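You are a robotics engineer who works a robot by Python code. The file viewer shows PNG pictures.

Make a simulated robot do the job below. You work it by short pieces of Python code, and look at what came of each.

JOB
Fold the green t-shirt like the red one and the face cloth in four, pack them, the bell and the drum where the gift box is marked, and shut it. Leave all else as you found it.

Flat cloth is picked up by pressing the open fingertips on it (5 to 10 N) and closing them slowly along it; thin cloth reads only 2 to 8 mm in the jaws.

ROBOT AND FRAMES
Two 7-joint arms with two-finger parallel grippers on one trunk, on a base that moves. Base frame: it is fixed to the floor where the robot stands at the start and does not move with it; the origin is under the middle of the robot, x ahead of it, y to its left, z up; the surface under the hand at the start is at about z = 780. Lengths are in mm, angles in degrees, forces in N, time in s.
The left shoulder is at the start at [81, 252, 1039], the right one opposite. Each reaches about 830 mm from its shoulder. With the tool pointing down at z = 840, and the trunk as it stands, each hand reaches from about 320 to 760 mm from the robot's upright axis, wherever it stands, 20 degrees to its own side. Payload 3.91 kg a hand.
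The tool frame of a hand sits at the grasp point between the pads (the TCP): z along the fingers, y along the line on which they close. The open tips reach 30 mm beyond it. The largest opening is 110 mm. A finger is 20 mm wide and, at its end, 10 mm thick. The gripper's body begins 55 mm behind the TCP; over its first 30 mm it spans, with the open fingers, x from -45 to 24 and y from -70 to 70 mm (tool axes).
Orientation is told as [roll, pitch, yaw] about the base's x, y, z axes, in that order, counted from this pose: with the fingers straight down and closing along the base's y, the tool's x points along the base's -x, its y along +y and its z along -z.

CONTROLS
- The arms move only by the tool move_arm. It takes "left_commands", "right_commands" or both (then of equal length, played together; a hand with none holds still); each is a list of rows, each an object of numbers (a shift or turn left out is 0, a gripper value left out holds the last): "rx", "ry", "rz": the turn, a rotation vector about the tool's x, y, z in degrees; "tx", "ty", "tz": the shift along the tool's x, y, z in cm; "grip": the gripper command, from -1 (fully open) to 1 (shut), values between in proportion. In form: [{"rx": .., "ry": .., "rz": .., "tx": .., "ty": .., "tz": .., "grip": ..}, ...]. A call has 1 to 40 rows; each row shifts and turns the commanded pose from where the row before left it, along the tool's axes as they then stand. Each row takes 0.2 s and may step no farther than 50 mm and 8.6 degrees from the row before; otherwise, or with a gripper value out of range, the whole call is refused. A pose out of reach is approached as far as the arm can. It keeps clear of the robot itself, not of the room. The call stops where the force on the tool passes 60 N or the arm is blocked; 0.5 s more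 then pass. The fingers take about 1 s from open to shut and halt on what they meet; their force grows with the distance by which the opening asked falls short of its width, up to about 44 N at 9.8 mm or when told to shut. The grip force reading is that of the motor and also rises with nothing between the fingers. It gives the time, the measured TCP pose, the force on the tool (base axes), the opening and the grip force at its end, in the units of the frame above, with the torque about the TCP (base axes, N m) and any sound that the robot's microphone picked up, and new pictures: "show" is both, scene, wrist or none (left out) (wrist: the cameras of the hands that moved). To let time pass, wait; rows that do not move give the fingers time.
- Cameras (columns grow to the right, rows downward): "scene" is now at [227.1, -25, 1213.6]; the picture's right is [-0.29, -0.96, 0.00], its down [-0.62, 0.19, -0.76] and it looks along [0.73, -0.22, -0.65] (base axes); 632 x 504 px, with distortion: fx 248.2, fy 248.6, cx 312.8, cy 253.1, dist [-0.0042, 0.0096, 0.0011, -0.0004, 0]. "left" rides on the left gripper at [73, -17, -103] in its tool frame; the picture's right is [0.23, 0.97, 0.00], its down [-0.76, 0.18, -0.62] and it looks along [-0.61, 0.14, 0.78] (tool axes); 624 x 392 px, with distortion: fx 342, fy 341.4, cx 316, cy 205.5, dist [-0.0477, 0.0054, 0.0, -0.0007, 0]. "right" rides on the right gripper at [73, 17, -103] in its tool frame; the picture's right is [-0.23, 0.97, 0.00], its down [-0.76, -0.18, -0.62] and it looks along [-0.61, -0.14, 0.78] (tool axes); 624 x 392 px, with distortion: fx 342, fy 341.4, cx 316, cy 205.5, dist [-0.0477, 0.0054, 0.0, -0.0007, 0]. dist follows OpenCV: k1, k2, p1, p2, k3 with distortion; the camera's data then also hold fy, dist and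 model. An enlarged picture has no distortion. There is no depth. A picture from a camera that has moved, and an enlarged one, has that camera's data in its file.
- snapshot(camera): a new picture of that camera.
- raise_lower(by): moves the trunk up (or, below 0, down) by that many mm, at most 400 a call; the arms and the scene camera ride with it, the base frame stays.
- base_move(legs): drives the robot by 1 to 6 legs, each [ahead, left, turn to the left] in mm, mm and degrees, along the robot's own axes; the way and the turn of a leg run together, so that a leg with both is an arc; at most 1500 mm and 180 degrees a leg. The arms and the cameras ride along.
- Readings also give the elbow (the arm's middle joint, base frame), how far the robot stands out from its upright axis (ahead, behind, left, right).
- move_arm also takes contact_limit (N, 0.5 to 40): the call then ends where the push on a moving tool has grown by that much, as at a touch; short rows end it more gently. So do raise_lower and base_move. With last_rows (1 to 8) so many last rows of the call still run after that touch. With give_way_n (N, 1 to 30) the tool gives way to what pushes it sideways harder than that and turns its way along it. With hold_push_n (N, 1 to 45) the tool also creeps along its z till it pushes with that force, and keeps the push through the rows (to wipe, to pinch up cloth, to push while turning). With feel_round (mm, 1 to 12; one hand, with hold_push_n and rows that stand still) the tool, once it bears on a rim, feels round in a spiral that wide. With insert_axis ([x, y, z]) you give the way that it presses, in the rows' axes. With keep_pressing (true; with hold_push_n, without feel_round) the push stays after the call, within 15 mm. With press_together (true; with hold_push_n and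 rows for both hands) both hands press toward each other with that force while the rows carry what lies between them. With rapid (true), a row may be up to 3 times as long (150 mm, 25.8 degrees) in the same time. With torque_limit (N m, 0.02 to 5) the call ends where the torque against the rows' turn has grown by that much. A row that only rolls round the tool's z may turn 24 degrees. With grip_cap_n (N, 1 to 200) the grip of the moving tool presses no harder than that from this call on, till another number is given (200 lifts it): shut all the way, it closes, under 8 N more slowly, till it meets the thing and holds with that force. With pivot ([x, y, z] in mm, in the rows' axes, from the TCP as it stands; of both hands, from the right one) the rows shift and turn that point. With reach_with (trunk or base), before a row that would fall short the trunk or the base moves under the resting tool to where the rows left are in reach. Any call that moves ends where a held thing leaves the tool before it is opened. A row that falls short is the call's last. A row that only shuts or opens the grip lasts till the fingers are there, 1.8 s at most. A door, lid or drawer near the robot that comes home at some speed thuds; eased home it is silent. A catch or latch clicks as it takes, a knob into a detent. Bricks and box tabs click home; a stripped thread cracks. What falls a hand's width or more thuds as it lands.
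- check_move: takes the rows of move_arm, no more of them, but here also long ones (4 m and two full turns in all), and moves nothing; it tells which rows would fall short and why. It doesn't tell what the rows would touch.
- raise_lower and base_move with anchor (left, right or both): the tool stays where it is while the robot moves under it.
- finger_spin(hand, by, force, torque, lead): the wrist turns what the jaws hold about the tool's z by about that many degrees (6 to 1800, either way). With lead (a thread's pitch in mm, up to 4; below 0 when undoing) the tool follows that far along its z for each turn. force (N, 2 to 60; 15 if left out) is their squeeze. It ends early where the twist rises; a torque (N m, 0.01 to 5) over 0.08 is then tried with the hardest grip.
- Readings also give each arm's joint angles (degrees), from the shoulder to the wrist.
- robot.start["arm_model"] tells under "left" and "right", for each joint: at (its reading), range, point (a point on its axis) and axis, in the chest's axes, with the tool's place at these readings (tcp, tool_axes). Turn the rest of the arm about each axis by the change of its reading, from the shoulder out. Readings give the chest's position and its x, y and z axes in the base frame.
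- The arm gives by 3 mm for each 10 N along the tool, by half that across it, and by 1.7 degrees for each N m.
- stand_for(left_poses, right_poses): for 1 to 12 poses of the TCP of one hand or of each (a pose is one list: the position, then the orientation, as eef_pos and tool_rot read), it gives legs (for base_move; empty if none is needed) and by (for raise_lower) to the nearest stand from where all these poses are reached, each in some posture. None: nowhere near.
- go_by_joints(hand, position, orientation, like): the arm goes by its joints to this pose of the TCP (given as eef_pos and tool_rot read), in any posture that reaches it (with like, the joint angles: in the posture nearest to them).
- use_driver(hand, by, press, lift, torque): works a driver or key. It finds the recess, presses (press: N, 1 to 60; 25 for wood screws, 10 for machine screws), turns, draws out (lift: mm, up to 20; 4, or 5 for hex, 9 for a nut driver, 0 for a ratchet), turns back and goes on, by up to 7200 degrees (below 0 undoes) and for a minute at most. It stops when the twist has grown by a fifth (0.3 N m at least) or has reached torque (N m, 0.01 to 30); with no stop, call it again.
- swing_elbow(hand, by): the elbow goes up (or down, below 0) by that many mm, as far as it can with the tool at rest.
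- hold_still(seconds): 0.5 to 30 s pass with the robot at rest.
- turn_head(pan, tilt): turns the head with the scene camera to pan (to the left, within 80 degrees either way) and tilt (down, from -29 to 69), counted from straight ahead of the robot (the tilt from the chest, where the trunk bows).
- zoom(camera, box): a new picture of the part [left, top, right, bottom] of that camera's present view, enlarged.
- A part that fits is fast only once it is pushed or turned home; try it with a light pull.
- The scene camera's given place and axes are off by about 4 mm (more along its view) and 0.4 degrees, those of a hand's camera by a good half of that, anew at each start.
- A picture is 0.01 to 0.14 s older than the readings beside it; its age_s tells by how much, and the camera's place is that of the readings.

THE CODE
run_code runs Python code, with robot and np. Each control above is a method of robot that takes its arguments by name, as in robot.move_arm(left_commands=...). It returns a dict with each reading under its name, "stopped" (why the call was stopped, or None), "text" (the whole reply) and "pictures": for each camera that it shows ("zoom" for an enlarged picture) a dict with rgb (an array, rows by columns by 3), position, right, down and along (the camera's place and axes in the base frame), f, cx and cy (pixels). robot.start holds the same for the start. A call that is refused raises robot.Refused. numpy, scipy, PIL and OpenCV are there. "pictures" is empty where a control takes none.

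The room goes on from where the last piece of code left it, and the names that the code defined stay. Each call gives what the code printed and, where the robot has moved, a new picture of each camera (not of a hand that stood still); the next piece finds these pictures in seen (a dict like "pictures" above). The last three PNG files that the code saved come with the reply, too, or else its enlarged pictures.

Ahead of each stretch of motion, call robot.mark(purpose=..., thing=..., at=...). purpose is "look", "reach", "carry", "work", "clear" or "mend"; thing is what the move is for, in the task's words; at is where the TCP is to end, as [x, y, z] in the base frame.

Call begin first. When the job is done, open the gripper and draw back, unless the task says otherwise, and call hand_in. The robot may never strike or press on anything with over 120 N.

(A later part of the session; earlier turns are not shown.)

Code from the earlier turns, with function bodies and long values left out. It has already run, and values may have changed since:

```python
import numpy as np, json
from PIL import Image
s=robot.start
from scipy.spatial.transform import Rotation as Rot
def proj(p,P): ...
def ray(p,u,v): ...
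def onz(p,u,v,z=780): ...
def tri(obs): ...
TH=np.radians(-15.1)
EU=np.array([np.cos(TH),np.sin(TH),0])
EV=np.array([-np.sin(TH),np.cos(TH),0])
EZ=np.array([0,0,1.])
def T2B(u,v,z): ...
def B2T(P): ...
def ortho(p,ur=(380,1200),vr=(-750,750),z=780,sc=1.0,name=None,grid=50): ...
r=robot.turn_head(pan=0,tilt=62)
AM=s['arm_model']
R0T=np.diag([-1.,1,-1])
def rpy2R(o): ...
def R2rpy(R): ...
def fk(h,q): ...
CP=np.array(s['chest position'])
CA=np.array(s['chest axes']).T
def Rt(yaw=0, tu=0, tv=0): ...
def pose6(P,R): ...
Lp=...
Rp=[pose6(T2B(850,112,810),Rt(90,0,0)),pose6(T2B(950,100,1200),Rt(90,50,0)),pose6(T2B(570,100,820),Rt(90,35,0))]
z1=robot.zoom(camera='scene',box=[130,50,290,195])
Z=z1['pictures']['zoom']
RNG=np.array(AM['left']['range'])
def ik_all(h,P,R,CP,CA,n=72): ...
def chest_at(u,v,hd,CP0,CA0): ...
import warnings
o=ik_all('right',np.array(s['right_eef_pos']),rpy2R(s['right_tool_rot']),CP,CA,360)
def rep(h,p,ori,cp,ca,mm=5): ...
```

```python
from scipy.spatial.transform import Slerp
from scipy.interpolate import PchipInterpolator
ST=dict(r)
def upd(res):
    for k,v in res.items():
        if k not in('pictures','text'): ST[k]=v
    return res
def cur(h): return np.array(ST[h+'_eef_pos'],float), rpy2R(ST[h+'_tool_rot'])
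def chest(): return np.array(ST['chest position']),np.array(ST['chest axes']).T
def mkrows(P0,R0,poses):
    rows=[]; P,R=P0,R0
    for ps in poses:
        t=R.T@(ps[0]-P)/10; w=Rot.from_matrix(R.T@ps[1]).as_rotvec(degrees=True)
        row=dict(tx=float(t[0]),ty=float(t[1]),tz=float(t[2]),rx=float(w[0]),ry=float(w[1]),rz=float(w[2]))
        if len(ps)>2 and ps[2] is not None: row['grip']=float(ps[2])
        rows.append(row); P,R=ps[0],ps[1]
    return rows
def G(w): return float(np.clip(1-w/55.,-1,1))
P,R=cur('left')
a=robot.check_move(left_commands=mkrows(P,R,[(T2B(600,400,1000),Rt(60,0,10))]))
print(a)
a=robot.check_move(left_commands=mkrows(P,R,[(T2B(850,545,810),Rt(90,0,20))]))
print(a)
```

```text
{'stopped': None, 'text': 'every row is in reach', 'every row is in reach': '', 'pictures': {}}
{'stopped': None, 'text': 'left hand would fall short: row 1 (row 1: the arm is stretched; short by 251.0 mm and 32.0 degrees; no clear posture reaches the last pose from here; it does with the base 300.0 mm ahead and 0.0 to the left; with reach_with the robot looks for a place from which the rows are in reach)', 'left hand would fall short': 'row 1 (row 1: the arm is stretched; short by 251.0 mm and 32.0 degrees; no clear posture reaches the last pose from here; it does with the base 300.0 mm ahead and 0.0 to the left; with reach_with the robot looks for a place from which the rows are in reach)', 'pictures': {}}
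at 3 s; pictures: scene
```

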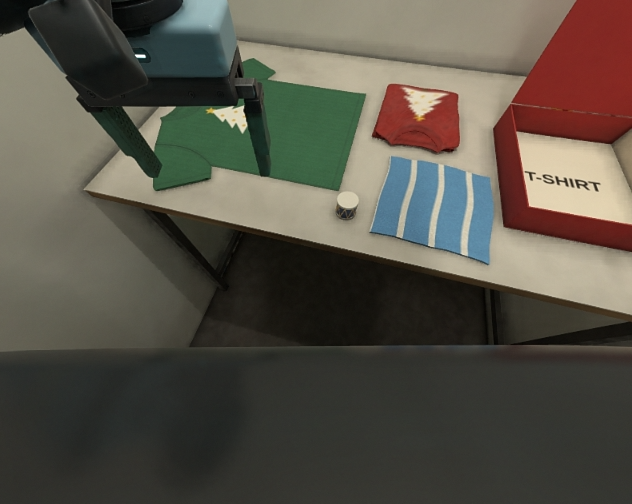

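```python
def plan1(uf,tv=20):
    L=[((843,548,808),(90,0,tv)),((uf+300,535,1050),(90,25,tv)),((uf+385,530,1210),(90,50,tv)),((uf+290,530,1100),(90,45,tv)),((uf+190,530,1000),(90,40,tv)),((uf+90,530,900),(90,35,tv)),((uf,530,815),(90,30,tv))]
    Rr=[((p[0],p[1]-436,p[2]),(o[0],o[1],tv*0.7)) for p,o in L]
    return L,Rr
res=[]
for uf in (600,660):
  for tv in (15,25):
    L,Rr=plan1(uf,tv)
    for dz in (0,100,200):
      for u0 in (200,250,300):
        for v0 in (0,60,120):
          for hd in (0,10,20):
            cp,ca=chest_at(u0,v0,hd,CP+[0,0,dz],CA); ok=True; worst=0; best=0; mm=99
            for h,pl in (('right',Rr),('left',L)):
                for p,ori in pl:
                    o=[x for x in ik_all(h,T2B(*p),Rt(*ori),cp,ca,24) if x[2]>2 and x[0][3]>30]
                    if not o: ok=False;break
                    mm=min(mm,max(x[2] for x in o))
                    if h=='left':
                        vs=[x[1]@EV for x in o]; worst=max(worst,max(vs)); best=max(best,min(vs))
                if not ok: break
            if ok: res.append((round(worst),round(best),round(mm),uf,tv,dz,u0,v0,hd))
res.sort()
for x in res[:40]: print(x)
print(len(res))
```

```text
(582, 230, 16, 660, 25, 200, 300, 0, 0)
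(585, 203, 8, 600, 25, 100, 300, 0, 0)
(585, 230, 16, 600, 25, 200, 300, 0, 0)
(585, 256, 11, 660, 15, 200, 300, 0, 0)
(585, 260, 3, 600, 15, 0, 300, 0, 0)
(585, 264, 9, 600, 15, 100, 250, 0, 0)
(586, 231, 11, 600, 15, 100, 300, 0, 0)
(586, 235, 13, 600, 25, 100, 250, 0, 0)
(586, 256, 11, 600, 15, 200, 300, 0, 0)
(586, 268, 30, 660, 25, 200, 300, 0, 10)
(587, 242, 12, 660, 25, 100, 300, 0, 0)
(591, 296, 28, 660, 15, 200, 300, 0, 10)
(593, 306, 6, 600, 15, 0, 300, 0, 10)
(594, 268, 24, 600, 25, 200, 300, 0, 10)
(595, 234, 11, 600, 25, 100, 300, 0, 10)
(595, 260, 14, 600, 15, 100, 300, 0, 10)
(596, 273, 2, 600, 25, 0, 300, 0, 10)
(596, 296, 24, 600, 15, 200, 300, 0, 10)
(596, 299, 19, 660, 25, 100, 300, 0, 10)
(596, 315, 20, 600, 15, 100, 250, 0, 10)
(597, 282, 17, 600, 25, 100, 250, 0, 10)
(597, 301, 7, 600, 25, 100, 300, 0, 20)
(598, 308, 10, 600, 15, 100, 300, 0, 20)
(627, 276, 19, 660, 25, 200, 250, 60, 0)
(634, 299, 14, 660, 15, 200, 250, 60, 0)
(635, 239, 21, 660, 25, 200, 300, 60, 0)
(636, 294, 22, 660, 25, 200, 300, 60, 10)
(637, 276, 19, 600, 25, 200, 250, 60, 0)
(637, 340, 20, 600, 25, 200, 250, 60, 10)
(640, 260, 23, 660, 15, 200, 300, 60, 0)
(641, 299, 14, 600, 15, 200, 250, 60, 0)
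(641, 348, 8, 600, 25, 200, 300, 60, 20)
(643, 238, 13, 600, 25, 200, 300, 60, 0)
(644, 260, 14, 600, 15, 200, 300, 60, 0)
(644, 296, 24, 660, 15, 200, 300, 60, 10)
(645, 235, 3, 600, 15, 100, 300, 60, 0)
(645, 249, 7, 660, 25, 100, 300, 60, 0)
(646, 242, 6, 600, 25, 100, 250, 60, 0)
(646, 266, 8, 600, 15, 100, 250, 60, 0)
(646, 272, 9, 660, 15, 100, 300, 60, 0)
77
at 3 s; pictures: none, as the robot has not moved
```

```python
def show(res=None,hs=('left','right')):
    if res is not None:
        upd(res); print('t',res['t'],'stopped',res['stopped'])
        known=('t:','left_eef','left_tool','left_contact','left_torque','left_width','left_grip','left_joint','left_elbow','right_eef','right_tool','right_contact','right_torque','right_width','right_grip','right_joint','right_elbow','trunk travel','robot x','stands out','chest ','head pan')
        for ln in res['text'].split('\n'):
            if not ln.startswith(known): print('  >>',ln)
    for h in hs:
        P,R=cur(h); M=np.array([EU,EV,EZ]); z=M@R[:,2]; y=M@R[:,1]
        print(h,'T',B2T(P).round(1),'z',z.round(2),'y',y.round(2),'w',ST[h+'_width'],'gf',ST[h+'_grip_force'],'F',(M@np.array(ST[h+'_contact_force'])).round(1),'elb',B2T(ST[h+'_elbow']).round(0),'q',np.round(ST[h+'_joint angles']).astype(int).tolist())
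robot.mark(purpose="reach",thing="green t-shirt",at=T2B(843,548,810).tolist())
r=robot.raise_lower(by=140)
show(r)
for k in ['trunk travel left (down, up)','stands out','chest position','chest axes','head pan, tilt']: print(k,r[k])
```

```text
t 5.4 stopped None
left T [ 376.   213.1 1155.3] z [-0. -0. -1.] y [-0.26  0.97  0.  ] w 110.0 gf 0.1 F [-0.4  0.6  0.6] elb [ 249.  458. 1211.] q [115, 27, -64, 107, -78, 115, -96]
right T [ 458.4 -424.1 1145.3] z [ 0.  0. -1.] y [-0.26  0.97  0.  ] w 110.0 gf 0.1 F [ 0.1 -0.6  1. ] elb [ 180. -543. 1281.] q [50, 108, -15, 108, 110, -98, 13]
trunk travel left (down, up) [-440.0, 74.0]
stands out [469.0, 280.0, 450.0, 639.0]
chest position [33.5, 0.8, 1188.9]
chest axes [[0.9263, 0.0, -0.3767], [0.0, 1.0, 0.0], [0.3767, 0.0, 0.9263]]
head pan, tilt [0.0, 62.0]
at 5 s; pictures: scene, right, left
```

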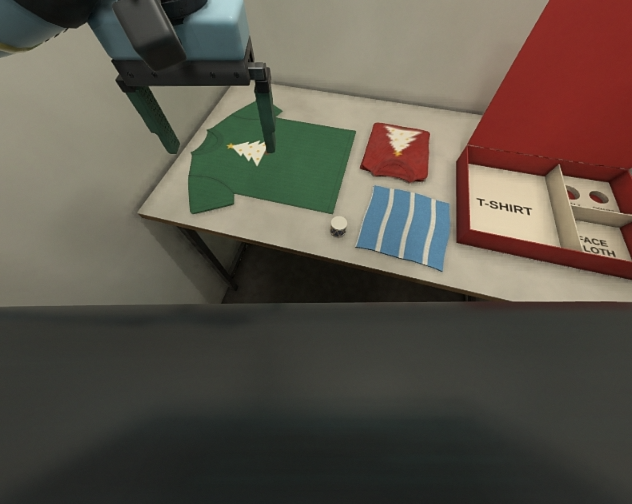

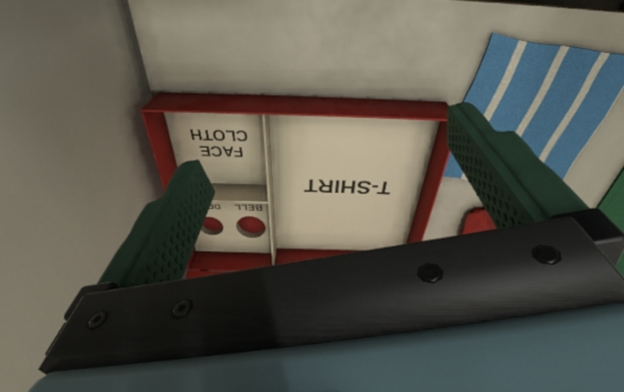

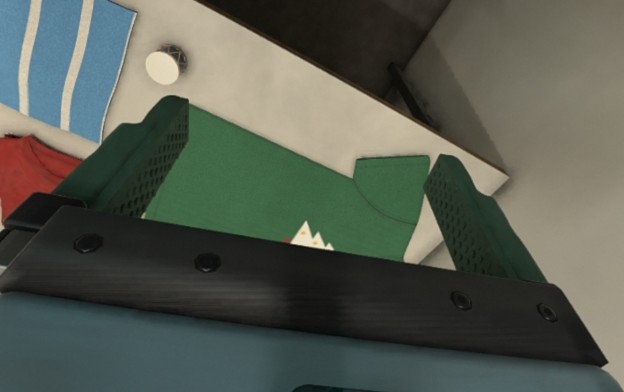

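```python
S3=seen['scene']; R3=seen['right']; L3=seen['left']
print({k:v for k,v in S3.items() if k!='rgb'})
ortho(S3,name='o1.png');
z1=robot.zoom(camera='right',box=[130,80,330,290])['pictures']['zoom']
Image.fromarray(z1['rgb']).save('z1.png')
z2=robot.zoom(camera='scene',box=[440,90,632,290])['pictures']['zoom']
Image.fromarray(z2['rgb']).save('z2.png')
```

```text
{'position': array([ 157.1,   -0. , 1337.5]), 'right': array([-7.e-04, -1.e+00,  0.e+00]), 'down': array([-8.829e-01,  6.000e-04, -4.696e-01]), 'along': array([ 4.696e-01, -3.000e-04, -8.829e-01]), 'f': 248.2, 'cx': 312.8, 'cy': 253.1, 'fy': 248.6, 'dist': array([-0.0042,  0.0096,  0.0011, -0.0004,  0.    ]), 'model': 'radial', 'age_s': 0.041}
at 5 s; pictures: o1.png, z1.png, z2.png
```

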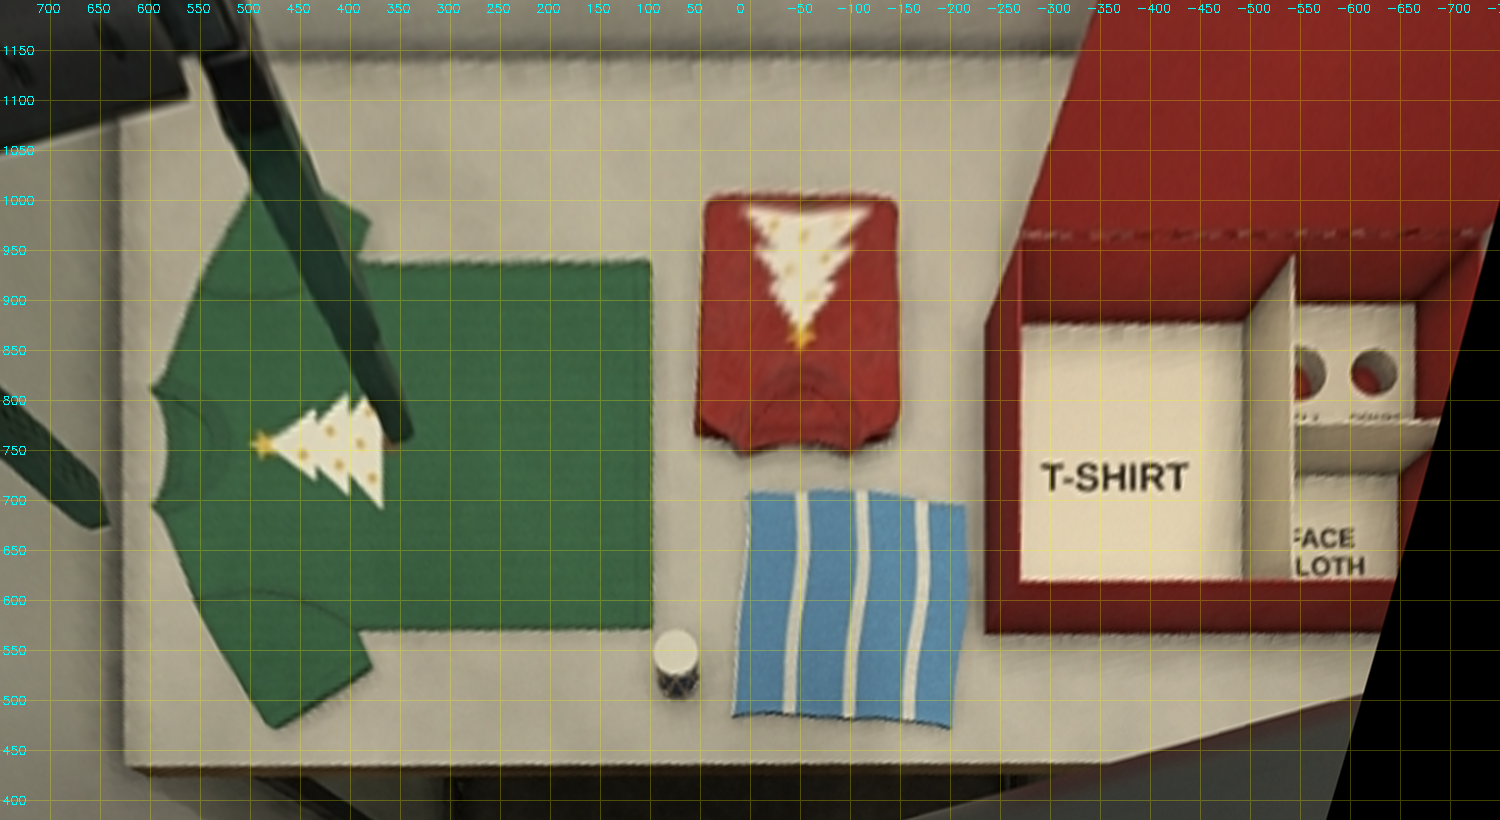

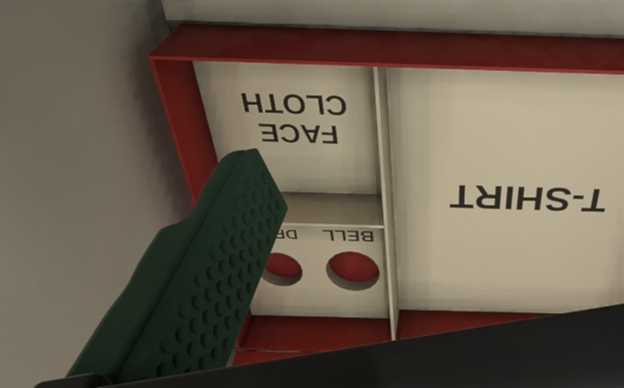

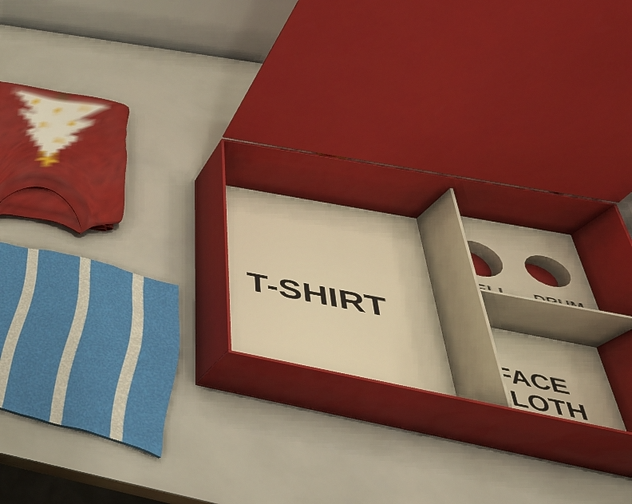

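```python
robot.mark(purpose="look",thing="bell",at=ST['left_eef_pos'])
r=upd(robot.turn_head(pan=-80,tilt=25)); A=r['pictures']['scene']
Image.fromarray(A['rgb']).save('a.png')
r=upd(robot.turn_head(pan=80,tilt=25)); B=r['pictures']['scene']
```

```text
at 10 s; pictures: scene, a.png
```

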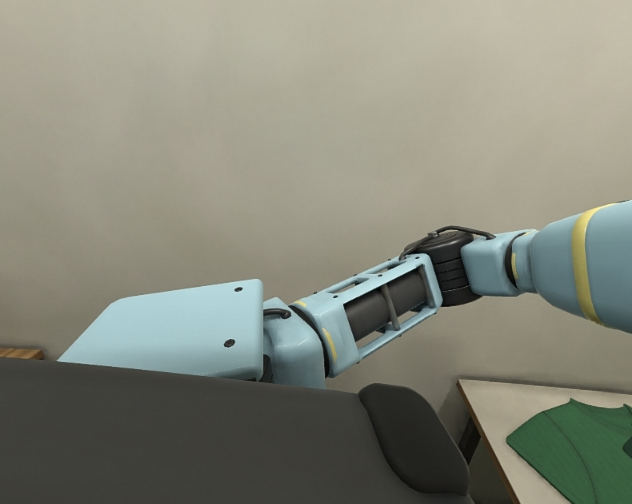

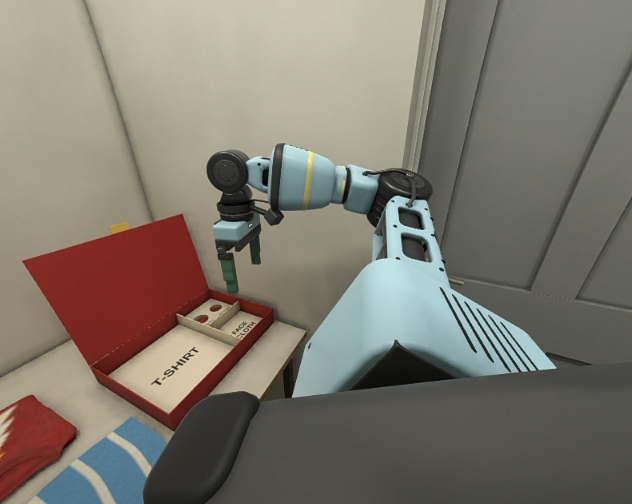

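```python
z=robot.zoom(camera='scene',box=[0,290,110,378])
print({k:v for k,v in B.items() if k!='rgb'})
def onv(p,uu,vv,v):
    d=ray(p,uu,vv); t=(v-p['position']@EV)/(d@EV); return B2T(p['position']+t*d)
print(onv(B,42,350,625),onv(B,0,347,625))
print('door handle',onv(A,455,281,-640),'door frame',onv(A,415,130,-675),onv(A,430,130,-675))
```

```text
{'position': array([ 107.8,   91.9, 1390.3]), 'right': array([ 0.985 , -0.1723,  0.    ]), 'down': array([-0.0731, -0.4178, -0.9056]), 'along': array([ 0.1561,  0.8921, -0.4241]), 'f': 248.2, 'cx': 312.8, 'cy': 253.1, 'fy': 248.6, 'dist': array([-0.0042,  0.0096,  0.0011, -0.0004,  0.    ]), 'model': 'radial', 'age_s': 0.019}
[-820.79298919  625.          780.40921121] [-956.77848616  625.          784.26959531]
door handle [  40.19344549 -640.         1092.79867537] door frame [ 179.84494005 -675.         1404.35094637] [ 150.97090166 -675.         1404.04112515]
at 10 s; pictures: 035_zoom.png
```

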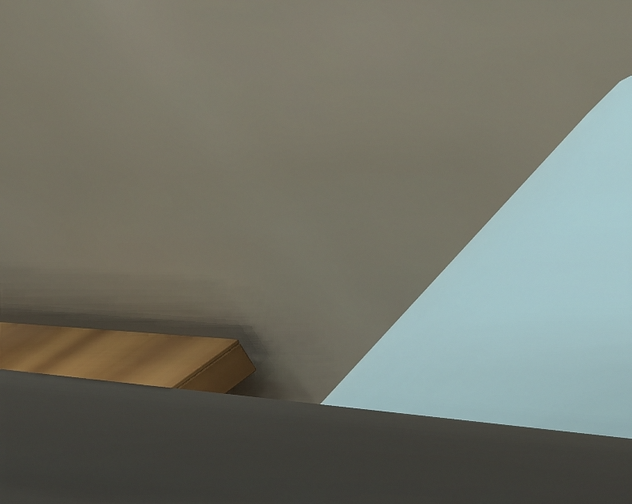

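```python
def chest_dz(dz):
    f=dz/139.; x=64+(33.5-64)*f; pit=np.radians(33.6+(22.13-33.6)*f)
    return np.array([x,0,1050+dz]),Rot.from_rotvec([0,pit,0]).as_matrix()
res=[]
for uf in (600,640):
  for tv in (15,25):
    L,Rr=plan1(uf,tv)
    for dz in (139,):
      for u0 in (260,290,320,350):
        for v0 in (0,40,80,120):
          for hd in (0,7,15):
            cp,ca=chest_at(u0,v0,hd,*chest_dz(dz)); ok=True; worst=0; best=0; mm=99; q4=999
            for h,pl in (('right',Rr),('left',L)):
                for p,ori in pl:
                    o=[x for x in ik_all(h,T2B(*p),Rt(*ori),cp,ca,24) if x[2]>2 and x[0][3]>25]
                    if not o: ok=False;break
                    mm=min(mm,max(x[2] for x in o)); q4=min(q4,o[0][0][3])
                    if h=='left':
                        vs=[x[1]@EV for x in o]; worst=max(worst,max(vs)); best=max(best,min(vs))
                if not ok: break
            if ok: res.append((round(worst),round(best),round(mm),round(q4),'|',uf,tv,dz,u0,v0,hd))
res.sort()
for x in res[:70]: print(*x)
print(len(res))
```

```text
585 217 14 56 | 600 25 139 320 0 0
585 228 13 61 | 600 15 139 350 0 0
585 249 10 32 | 640 25 139 290 0 0
585 265 8 35 | 600 15 139 290 0 0
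586 201 10 66 | 600 25 139 350 0 0
586 203 15 61 | 640 25 139 350 0 0
586 223 17 49 | 640 25 139 320 0 0
586 228 18 57 | 640 15 139 350 0 0
586 238 14 43 | 600 25 139 290 0 0
586 244 14 51 | 600 15 139 320 0 0
586 248 13 44 | 640 15 139 320 0 0
586 299 20 35 | 640 25 139 320 0 15
588 288 25 39 | 640 25 139 290 0 7
588 315 22 30 | 600 25 139 260 0 7
589 256 17 52 | 640 25 139 350 0 15
589 275 16 46 | 600 25 139 320 0 15
589 337 23 26 | 640 15 139 320 0 15
590 219 14 71 | 600 25 139 350 0 7
590 223 18 66 | 640 25 139 350 0 7
590 246 16 68 | 600 15 139 350 0 7
590 249 21 55 | 640 25 139 320 0 7
590 250 20 63 | 640 15 139 350 0 7
590 267 19 58 | 600 15 139 320 0 7
590 268 20 49 | 600 25 139 290 0 7
590 283 20 47 | 640 15 139 350 0 15
590 322 22 32 | 640 15 139 290 0 7
591 240 17 62 | 600 25 139 320 0 7
591 257 14 59 | 600 25 139 350 0 15
591 271 17 56 | 600 15 139 350 0 15
591 277 23 50 | 640 15 139 320 0 7
591 297 22 45 | 600 15 139 290 0 7
591 305 19 42 | 600 15 139 320 0 15
622 303 14 44 | 640 25 139 320 40 15
623 251 17 45 | 640 25 139 290 40 0
624 267 16 38 | 600 25 139 260 40 0
624 286 21 47 | 640 25 139 290 40 7
624 317 13 37 | 600 25 139 290 40 15
625 220 5 73 | 600 25 139 350 40 0
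625 227 14 58 | 640 25 139 320 40 0
625 246 11 60 | 600 15 139 320 40 0
625 306 20 41 | 600 25 139 260 40 7
626 225 9 64 | 600 25 139 320 40 0
626 227 10 69 | 640 25 139 350 40 0
626 231 8 70 | 600 15 139 350 40 0
626 232 12 65 | 640 15 139 350 40 0
626 242 13 53 | 600 25 139 290 40 0
626 251 15 54 | 640 15 139 320 40 0
626 266 14 49 | 600 15 139 290 40 0
626 276 16 40 | 640 15 139 290 40 0
626 293 11 31 | 600 15 139 260 40 0
626 308 11 58 | 640 25 139 350 40 15
626 323 17 39 | 640 15 139 320 40 15
627 257 17 61 | 640 25 139 320 40 7
627 305 10 53 | 600 25 139 320 40 15
627 347 16 32 | 600 15 139 290 40 15
628 269 16 56 | 600 25 139 290 40 7
628 313 22 42 | 640 15 139 290 40 7
629 249 13 71 | 640 25 139 350 40 7
629 299 7 65 | 600 25 139 350 40 15
629 306 13 55 | 640 15 139 350 40 15
629 335 21 36 | 600 15 139 260 40 7
630 246 12 67 | 600 25 139 320 40 7
630 258 11 74 | 600 15 139 350 40 7
630 259 15 68 | 640 15 139 350 40 7
630 277 18 57 | 640 15 139 320 40 7
630 295 17 53 | 600 15 139 290 40 7
630 300 12 50 | 600 15 139 320 40 15
631 255 9 76 | 600 25 139 350 40 7
631 268 14 64 | 600 15 139 320 40 7
631 289 10 62 | 600 15 139 350 40 15
147
at 10 s; pictures: none, as the robot has not moved
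```

```python
def leg_to(u,v,hd):
    x,y,h=ST['robot x, y, heading']; P=T2B(u,v,0)
    d=Rot.from_euler('z',-h,degrees=True).apply(P-[x,y,0])[:2]
    dth=(hd+np.degrees(TH)-h+180)%360-180; a=np.radians(dth)
    if abs(a)>1e-4:
        V=np.array([[np.sin(a),-(1-np.cos(a))],[1-np.cos(a),np.sin(a)]])/a; d=np.linalg.solve(V,d)
    return [float(d[0]),float(d[1]),float(dth)]
def where():
    x,y,h=ST['robot x, y, heading']; return B2T([x,y,0])[:2].round(1).tolist()+[round(h-np.degrees(TH),1)]
robot.mark(purpose="reach",thing="green t-shirt",at=T2B(843,548,810).tolist())
upd(robot.turn_head(pan=15,tilt=52))
lg=leg_to(310,40,5); print(lg, ST['t'])
r=robot.base_move(legs=[lg]); show(r); print(where(), r['stands out'])
```

```text
[315.207066828415, -15.327394103223455, -10.400000000000006] 11.9
t 14.7 stopped None
left T [ 725.5  184.1 1156.5] z [ 0. -0. -1.] y [-0.08  1.   -0.  ] w 110.0 gf 0.1 F [-0.5  0.4 -0.1] elb [ 643.  449. 1211.] q [115, 27, -64, 107, -78, 115, -96]
right T [ 693.1 -458.3 1146. ] z [ 0.  0. -1.] y [-0.08  1.    0.  ] w 110.0 gf 0.0 F [ 0.2 -0.5 -0.5] elb [ 397. -525. 1281.] q [51, 108, -15, 108, 110, -98, 13]
[320.8, 40.9, np.float64(5.1)] [467.0, 280.0, 450.0, 639.0]
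at 15 s; pictures: scene, right, left
```

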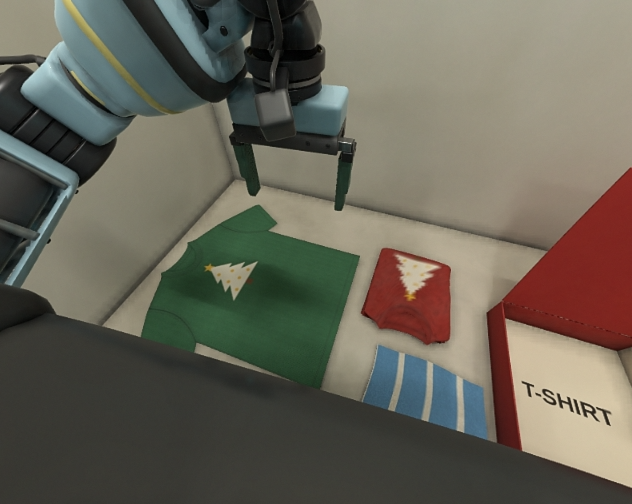

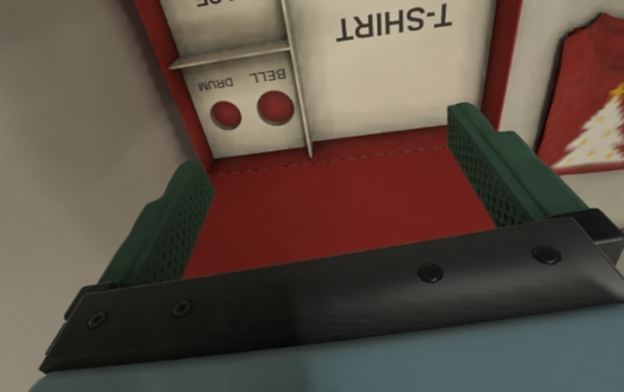

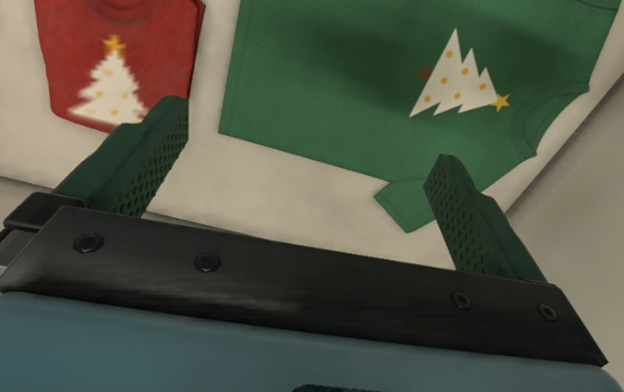

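```python
S4=seen['scene']; R4=seen['right']; L4=seen['left']
ZS=robot.zoom(camera='scene',box=[130,180,470,420])['pictures']['zoom']
ZL=robot.zoom(camera='left',box=[20,0,330,195])['pictures']['zoom']
ZR=robot.zoom(camera='right',box=[150,0,390,190])['pictures']['zoom']
ortho(ZS,ur=(540,1080),vr=(-200,640),sc=1.6,z=786,name='o1.png');
ortho(L4,ur=(540,1080),vr=(-200,640),sc=1.6,z=786,name='o2.png');
Image.fromarray(ZL['rgb']).save('z.png')
```

```text
at 15 s; pictures: o1.png, o2.png, z.png
```

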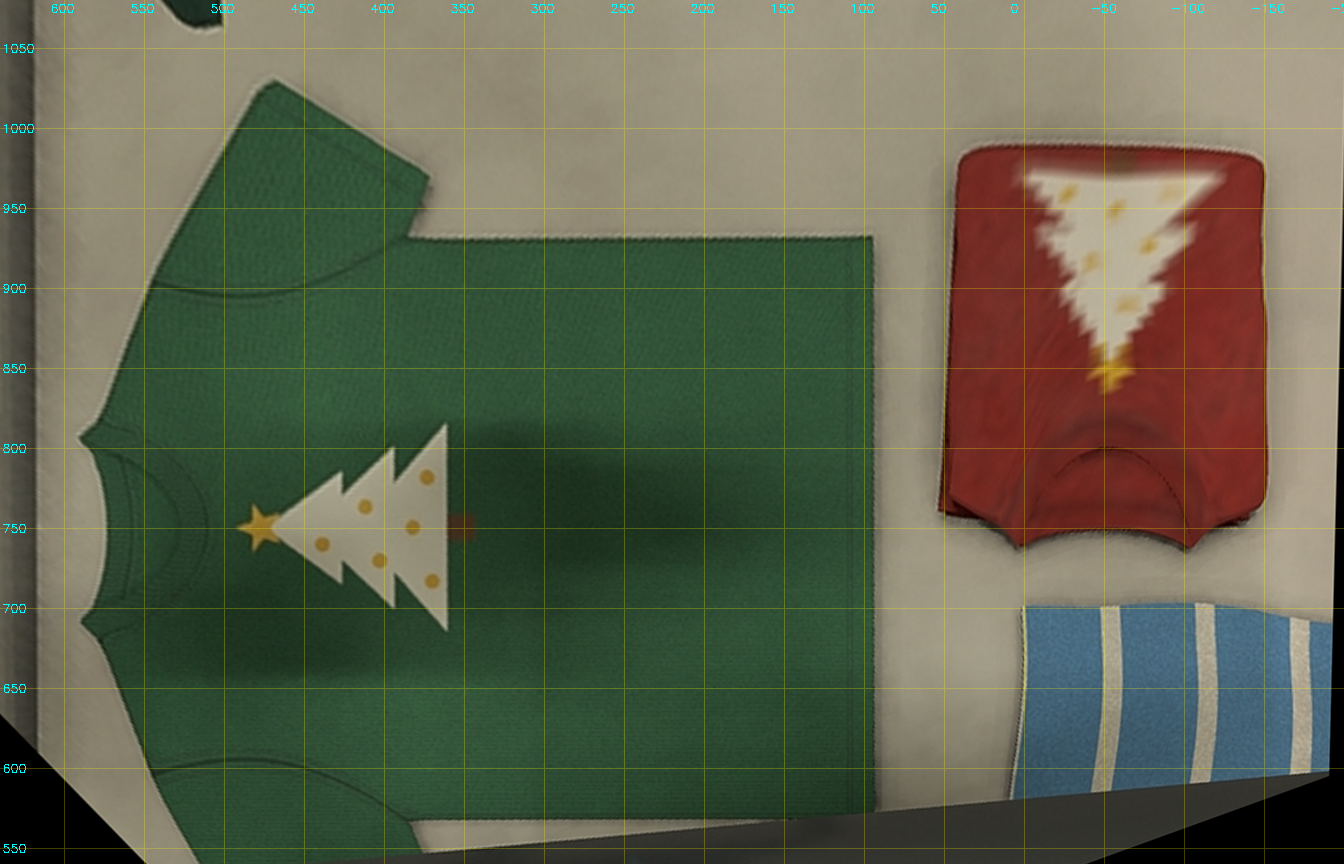

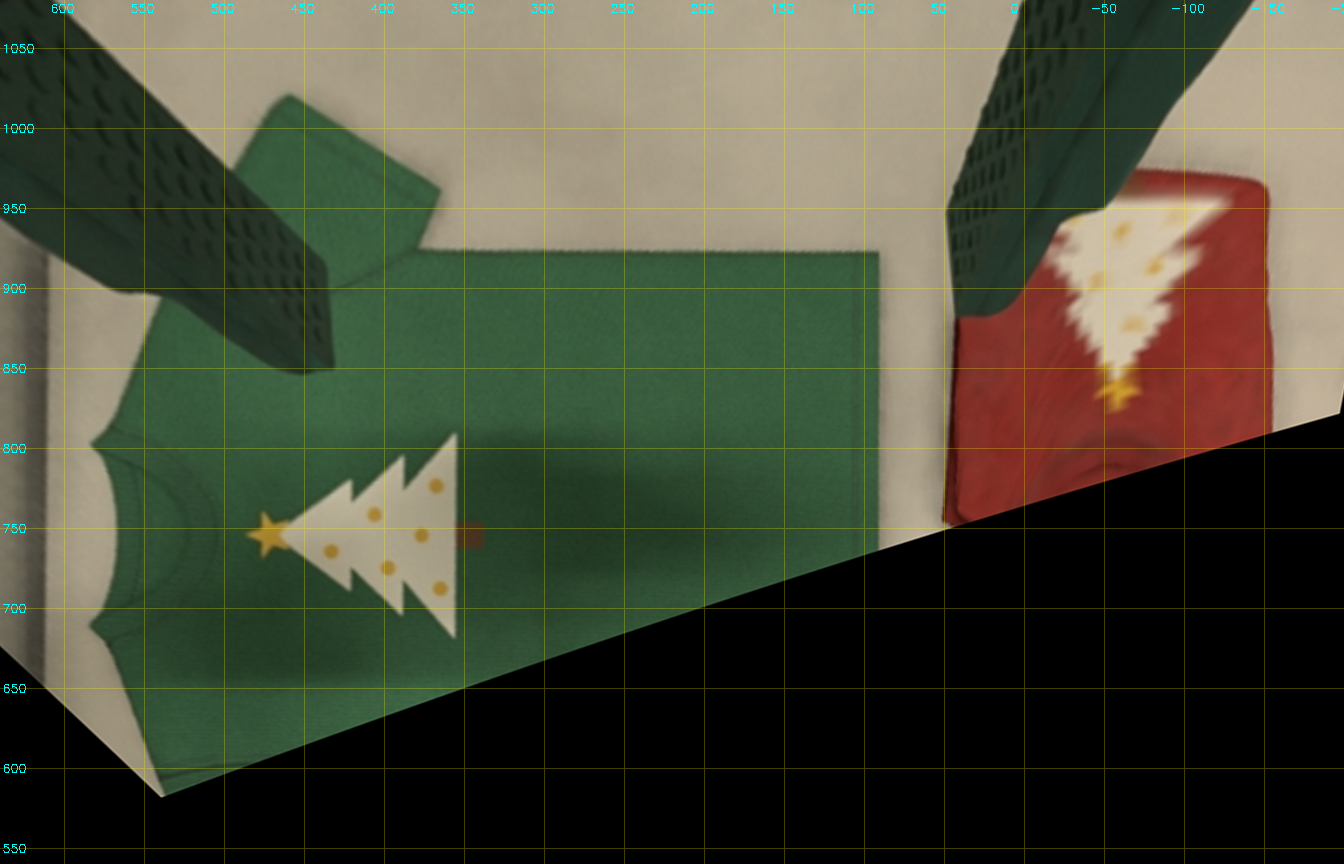

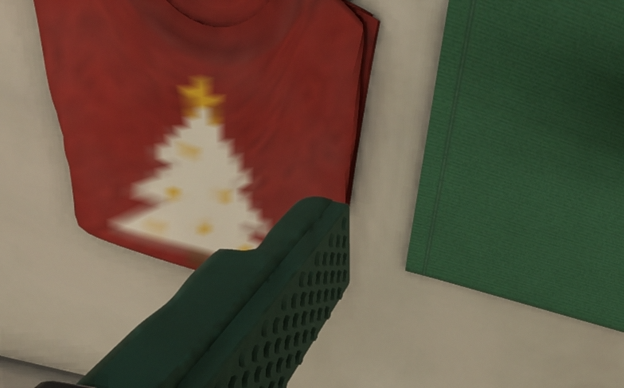

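```python
def W(p,ori,w=None): return (T2B(*p),Rt(*ori) if len(ori)==3 and np.ndim(ori)==1 else ori,None if w is None else G(w))
def dense(h,wps,start=None,m=400):
    P0,R0=start if start is not None else cur(h)
    Ps=np.array([P0]+[w[0] for w in wps]); Rs=Rot.from_matrix(np.array([R0]+[w[1] for w in wps]))
    k=np.arange(len(Ps),dtype=float)
    return Ps,Rs,k
def path(left=None,right=None,step=42,ang=7.5,ease=True,smooth=True,nmin=1,start=None):
    hs={h:w for h,w in (('left',left),('right',right)) if w}
    D={h:dense(h,w,None if start is None else start.get(h)) for h,w in hs.items()}
    nseg=len(next(iter(hs.values())))
    seg=np.zeros(nseg)
    for h,(Ps,Rs,k) in D.items():
        for i in range(nseg):
            seg[i]=max(seg[i],np.linalg.norm(Ps[i+1]-Ps[i])/step,np.degrees((Rs[i].inv()*Rs[i+1]).magnitude())/ang,1e-3)
    kk=np.r_[0,np.cumsum(seg)]
    n=max(nmin,int(np.ceil(kk[-1]+(1.5 if ease and kk[-1]>2 else 0))))
    while True:
        wv=np.ones(n)
        if ease and n>=4: wv[0]=wv[-1]=0.45; wv[1]=wv[-2]=0.85
        ss=np.minimum(np.cumsum(wv)/wv.sum()*kk[-1],kk[-1]); out={}; ok=True; pos={}
        for h,(Ps,Rs,k) in D.items():
            PP=PchipInterpolator(kk,Ps)(ss) if smooth and nseg>1 else np.array([np.interp(ss,kk,Ps[:,j]) for j in range(3)]).T
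            RR=Slerp(kk,Rs)(ss).as_matrix()
            gs=[hs[h][min(nseg-1,int(np.searchsorted(kk,x-1e-9)-1))][2] for x in ss]
            rows=mkrows(Ps[0],Rs[0].as_matrix(),list(zip(PP,RR,gs))); pos[h]=list(zip(PP,RR))
            for rw in rows:
                if np.linalg.norm([rw['tx'],rw['ty'],rw['tz']])>4.95 or np.linalg.norm([rw['rx'],rw['ry'],rw['rz']])>8.5: ok=False
            out[h+'_commands']=rows
        if ok: break
        n+=1
    path.pos=pos
    return out
def chk(cm):
    a=robot.check_move(**cm); print('check:',a['text'],'rows',len(next(iter(cm.values())))); return a['text']=='every row is in reach'
def worst_elbow(h='left'):
    cp,ca=chest(); out=[]
    for P,R in path.pos[h]:
        o=ik_all(h,P,R,cp,ca,48); out.append(round(max(x[1]@EV for x in o)) if o else None)
    return out
def go(cm,check=True,**kw):
    if check and not chk(cm): raise RuntimeError('not in reach')
    res=robot.move_arm(**cm,**kw); show(res); return res
full=path(left=[W((790,380,1040),(55,0,8),50),W((841,525,880),(90,0,12),50)],right=[W((770,-130,1040),(55,0,8),50),W((841,100,880),(90,0,12),50)])
chk(full); print(worst_elbow())
cm=path(left=[W((790,380,1040),(55,0,8),50)],right=[W((770,-130,1040),(55,0,8),50)])
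robot.mark(purpose="reach",thing="green t-shirt",at=T2B(841,538,812).tolist())
r=go(cm)
```

```text
check: right hand would fall short: row 13, 14, 15, 16, 17 (row 13: joint 1, 2 at its end (1 is at the shoulder); short by 16.0 mm and 2.0 degrees; another posture of the arm reaches the last pose; with reach_with the robot looks for a place from which the rows are in reach) rows 17
[474, 486, 500, 512, 523, 533, 541, 548, 554, 559, 563, 566, 567, 567, 565, 562, 559]
check: every row is in reach rows 10
t 17.1 stopped None
  >> left joints allow a turn about the tool's z of: [90.0, -250.0]
  >> right joints allow a turn about the tool's z of: [170.0, -180.0]
left T [ 791.1  381.1 1040.6] z [-0.    0.14 -0.99] y [-0.82  0.57  0.08] w 50.4 gf 0.0 F [-1.   0.6  0.4] elb [ 558.  555. 1217.] q [121, 51, -94, 102, -89, 98, -79]
right T [ 767.4 -128.6 1041.9] z [ 0.    0.13 -0.99] y [-0.82  0.57  0.07] w 50.5 gf 0.1 F [-0.3 -0.3 -0.5] elb [ 615. -396. 1344.] q [-25, 138, 45, 117, 117, -59, 6]
at 17 s; pictures: scene, right, left
```

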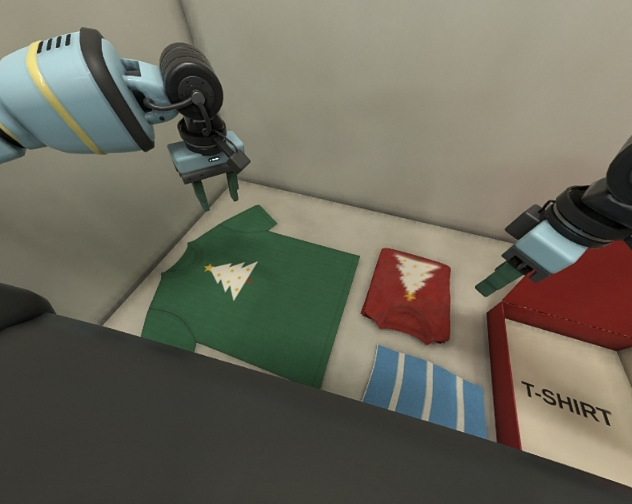

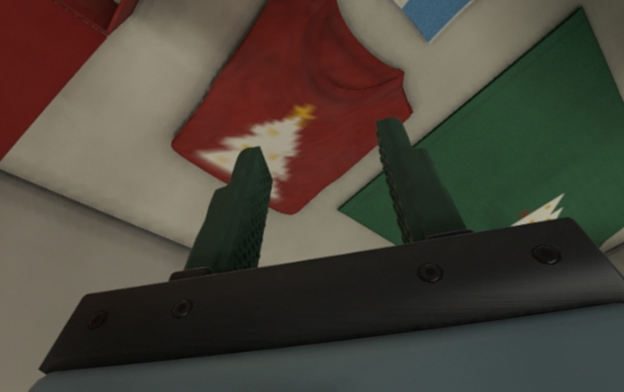

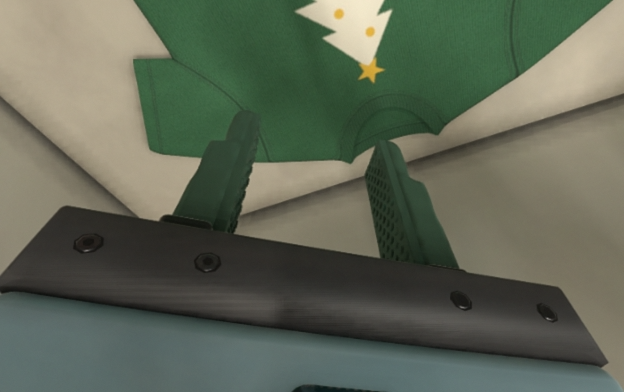

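```python
print(ST['stands out'],ST['chest position'],where())
def simarm(h,q0,poses,cp,ca,wts=None,kn=0.0,sub=3):
    q=np.array(q0,float); out=[]
    Wi=np.ones(7) if wts is None else 1/np.array(wts,float)
    mid=RNG.mean(1); half=(RNG[:,1]-RNG[:,0])/2
    for P,R in poses:
        Pc=ca.T@(P-cp); Rc=ca.T@R
        for it in range(12):
            p,Rr,pts,axs=fk(h,q)
            e=np.r_[(Pc-p)/1000,Rot.from_matrix(Rc@Rr.T).as_rotvec()*0.3]
            J=np.array([np.r_[np.cross(a,(p-pt)/1000),a*0.3] for a,pt in zip(axs,pts)]).T
            wi=Wi.copy()
            for _ in range(3):
                Jp=(wi[:,None]*J.T)@np.linalg.inv(J@(wi[:,None]*J.T)+1e-5*np.eye(6))
                dq=np.degrees(Jp@e)*(0.4 if it<6 else 1)
                if it<6 and kn: dq+=(np.eye(7)-Jp@J)@(-kn*(q-mid)/half**2*100)
                bad=((q+dq>RNG[:,1])|(q+dq<RNG[:,0]))&(wi>1e-5)
                if not bad.any(): break
                wi[bad]=1e-6
            q=np.clip(q+dq,RNG[:,0],RNG[:,1])
        p,Rr,pts,axs=fk(h,q)
        out.append((q.copy(),B2T(cp+ca@pts[3]),np.linalg.norm(Pc-p)))
    return out
cp,ca=chest()
for kn in (0,0.3,1,3):
    o=simarm('left',[115,27,-64,107,-78,115,-96],path.pos['left'],cp,ca,kn=kn); print(kn,o[-1][0].round(),o[-1][1].round())
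    o=simarm('right',[51,108,-15,108,110,-98,13],path.pos['right'],cp,ca,kn=kn); print(kn,o[-1][0].round(),o[-1][1].round())
```

```text
[557.0, 280.0, 562.0, 537.0] [349.8, -48.7, 1189.1] [320.9, 40.8, np.float64(5.1)]
0 [104.  50. -72. 102. -98. 109. -80.] [ 563.  551. 1159.]
0 [-22. 140.  40. 117. 121. -55.   3.] [ 609. -385. 1359.]
0.3 [105.  50. -73. 102. -98. 108. -80.] [ 563.  552. 1162.]
0.3 [-22. 140.  40. 117. 120. -56.   3.] [ 609. -386. 1358.]
1 [107.  50. -75. 102. -97. 107. -80.] [ 562.  553. 1167.]
1 [-22. 140.  41. 117. 120. -56.   3.] [ 610. -387. 1356.]
3 [108.  50. -76. 102. -96. 107. -80.] [ 562.  553. 1171.]
3 [-23. 139.  42. 117. 119. -57.   4.] [ 610. -389. 1353.]
at 17 s; pictures: none, as the robot has not moved
```

```python
def simarm(h,q0,poses,cp,ca,kn=3.0):
    q=np.array(q0,float); out=[]
    mid=RNG.mean(1); half=(RNG[:,1]-RNG[:,0])/2
    for P,R in poses:
        Pc=ca.T@(P-cp); Rc=ca.T@R
        for it in range(10):
            p,Rr,pts,axs=fk(h,q)
            e=np.r_[(Pc-p)/1000,Rot.from_matrix(Rc@Rr.T).as_rotvec()*0.3]
            J=np.array([np.r_[np.cross(a,(p-pt)/1000),a*0.3] for a,pt in zip(axs,pts)]).T
            wi=np.ones(7)
            for _ in range(3):
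                Jp=(wi[:,None]*J.T)@np.linalg.inv(J@(wi[:,None]*J.T)+1e-5*np.eye(6))
                dq=np.degrees(Jp@e)*(0.4 if it<6 else 1)
                if it<6 and kn:
                    gq=-kn*(q-mid)/half**2*100+0.15*(np.clip(RNG[:,0]+18-q,0,None)-np.clip(q-RNG[:,1]+18,0,None))
                    dq+=(np.eye(7)-Jp@J)@gq
                bad=((q+dq>RNG[:,1])|(q+dq<RNG[:,0]))&(wi>1e-5)
                if not bad.any(): break
                wi[bad]=1e-6
            q=np.clip(q+dq,RNG[:,0],RNG[:,1])
        p,Rr,pts,axs=fk(h,q)
        out.append((q.copy(),B2T(cp+ca@pts[3]),np.linalg.norm(Pc-p)))
    return out
uf=610
Lw=[W((841,538,812),(90,0,12)),W((870,535,960),(90,12,12)),W((uf+330,530,1120),(90,30,12)),W((uf+385,528,1210),(90,45,12)),W((uf+190,528,1000),(90,40,12)),W((uf,528,815),(90,35,12))]
Rw=[(w[0]-EV*428,w[1],None) for w in Lw]
st={'left':Lw[0][:2],'right':Rw[0][:2]}
cm=path(left=Lw[1:],right=Rw[1:],start=st,smooth=False)
for h in ('left','right'):
    o=[x for x in ik_all(h,*st[h],cp,ca,24) if x[2]>3 and np.sign(x[0][5])==(1 if h=='left' else -1) and x[0][1]<90]
    for x in o:
        sm=simarm(h,x[0],path.pos[h],cp,ca)
        mg=min(np.minimum(a[0]-RNG[:,0],RNG[:,1]-a[0]).min() for a in sm)
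        print(h,x[0].round().astype(int).tolist(),B2T(x[1]).round(),'maxv',round(max(a[1][1] for a in sm)),'minz',round(min(a[1][2] for a in sm)),'err',round(max(a[2] for a in sm)),'mg',round(mg),'end',sm[-1][0].round().astype(int).tolist(),sm[-1][1].round())
```

```text
left [62, 35, -26, 68, -149, 97, -89] [533. 491. 982.] maxv 631 minz 999 err 9 mg 0 end [84, 95, -109, 129, -164, 42, -22] [ 313.  629. 1174.]
left [68, 41, -42, 68, -137, 92, -82] [ 533.  518. 1013.] maxv 631 minz 1027 err 9 mg 0 end [85, 95, -109, 129, -164, 42, -22] [ 313.  629. 1174.]
left [76, 46, -61, 68, -125, 85, -76] [ 539.  536. 1048.] maxv 631 minz 1058 err 9 mg 0 end [86, 95, -110, 129, -164, 42, -22] [ 313.  629. 1174.]
left [88, 49, -82, 68, -113, 78, -72] [ 549.  546. 1086.] maxv 631 minz 1092 err 9 mg 0 end [87, 95, -111, 129, -164, 42, -23] [ 312.  629. 1173.]
left [100, 48, -104, 68, -102, 70, -70] [ 563.  546. 1123.] maxv 631 minz 1128 err 9 mg 0 end [88, 95, -112, 129, -164, 42, -23] [ 312.  629. 1173.]
left [111, 45, -124, 68, -90, 61, -69] [ 580.  536. 1158.] maxv 631 minz 1149 err 8 mg 0 end [90, 96, -114, 129, -164, 42, -23] [ 311.  629. 1172.]
left [119, 40, -142, 68, -77, 52, -70] [ 599.  517. 1189.] maxv 631 minz 1152 err 8 mg 0 end [91, 96, -115, 129, -164, 42, -23] [ 310.  629. 1172.]
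left [117, -5, 138, 68, 52, 40, -138] [ 682.  315. 1188.] maxv 399 minz 1080 err 221 mg 0 end [100, 9, 124, 57, 86, 52, -150] [ 655.  399. 1097.]
left [111, -11, 125, 68, 69, 47, -144] [ 681.  288. 1157.] maxv 334 minz 1027 err 241 mg 0 end [86, -3, 105, 53, 86, 41, -116] [ 641.  334. 1027.]
left [103, -14, 110, 68, 82, 56, -147] [ 676.  270. 1122.] maxv 287 minz 1054 err 203 mg 0 end [91, -15, 115, 71, 74, 25, -116] [ 655.  263. 1054.]
left [95, -16, 96, 68, 95, 65, -147] [ 665.  260. 1084.] maxv 269 minz 903 err 69 mg 0 end [54, -15, 65, 122, 160, 105, -165] [538. 254. 910.]
left [87, -16, 81, 68, 106, 73, -145] [ 651.  260. 1046.] maxv 302 minz 903 err 69 mg 0 end [54, -15, 65, 122, 160, 105, -165] [538. 254. 910.]
left [79, -13, 66, 68, 118, 81, -142] [ 634.  270. 1011.] maxv 321 minz 900 err 84 mg 0 end [51, -15, 63, 123, 163, 104, -162] [522. 252. 900.]
left [72, -9, 52, 68, 130, 88, -137] [615. 289. 981.] maxv 326 minz 903 err 69 mg 0 end [54, -15, 65, 122, 160, 105, -165] [538. 254. 910.]
left [66, -4, 39, 68, 142, 95, -131] [596. 316. 958.] maxv 329 minz 903 err 69 mg 0 end [54, -15, 65, 122, 160, 105, -165] [538. 254. 910.]
left [62, 3, 26, 68, 155, 99, -123] [577. 348. 944.] maxv 340 minz 903 err 69 mg 0 end [54, -15, 65, 122, 160, 105, -165] [538. 254. 910.]
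right [120, -7, -143, 70, 134, -35, -35] [ 713. -122. 1202.] maxv -148 minz 917 err 0 mg 12 end [59, 12, -95, 122, 0, -102, 12] [ 592. -228.  917.]
right [114, -1, -131, 70, 116, -42, -27] [ 720. -152. 1174.] maxv -170 minz 915 err 0 mg 12 end [59, 12, -94, 122, -1, -102, 11] [ 590. -228.  915.]
right [107, 4, -118, 70, 101, -51, -23] [ 720. -175. 1140.] maxv -188 minz 913 err 0 mg 12 end [58, 12, -94, 122, -1, -102, 11] [ 588. -229.  913.]
right [100, 7, -105, 70, 88, -59, -22] [ 715. -191. 1102.] maxv -185 minz 912 err 0 mg 12 end [58, 12, -93, 122, -1, -102, 10] [ 586. -229.  912.]
right [91, 8, -91, 70, 77, -68, -23] [ 703. -197. 1063.] maxv -182 minz 910 err 0 mg 12 end [57, 12, -93, 122, -2, -102, 10] [ 584. -229.  910.]
right [83, 7, -77, 70, 66, -77, -26] [ 686. -195. 1026.] maxv -179 minz 909 err 0 mg 12 end [57, 12, -92, 122, -2, -102, 9] [ 582. -230.  909.]
right [75, 5, -64, 70, 54, -84, -31] [ 665. -183.  993.] maxv -175 minz 908 err 0 mg 12 end [57, 12, -92, 122, -2, -102, 9] [ 580. -230.  908.]
right [68, 0, -51, 70, 42, -91, -37] [ 641. -162.  965.] maxv -169 minz 906 err 0 mg 12 end [56, 12, -92, 122, -3, -102, 8] [ 578. -230.  906.]
right [63, -6, -39, 70, 30, -96, -44] [ 617. -135.  946.] maxv -144 minz 905 err 0 mg 12 end [56, 12, -91, 122, -3, -102, 8] [ 576. -230.  905.]
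right [58, -12, -27, 70, 17, -100, -52] [ 593. -103.  937.] maxv -118 minz 904 err 0 mg 11 end [55, 12, -91, 122, -3, -102, 8] [ 575. -231.  904.]
at 17 s; pictures: none, as the robot has not moved
```

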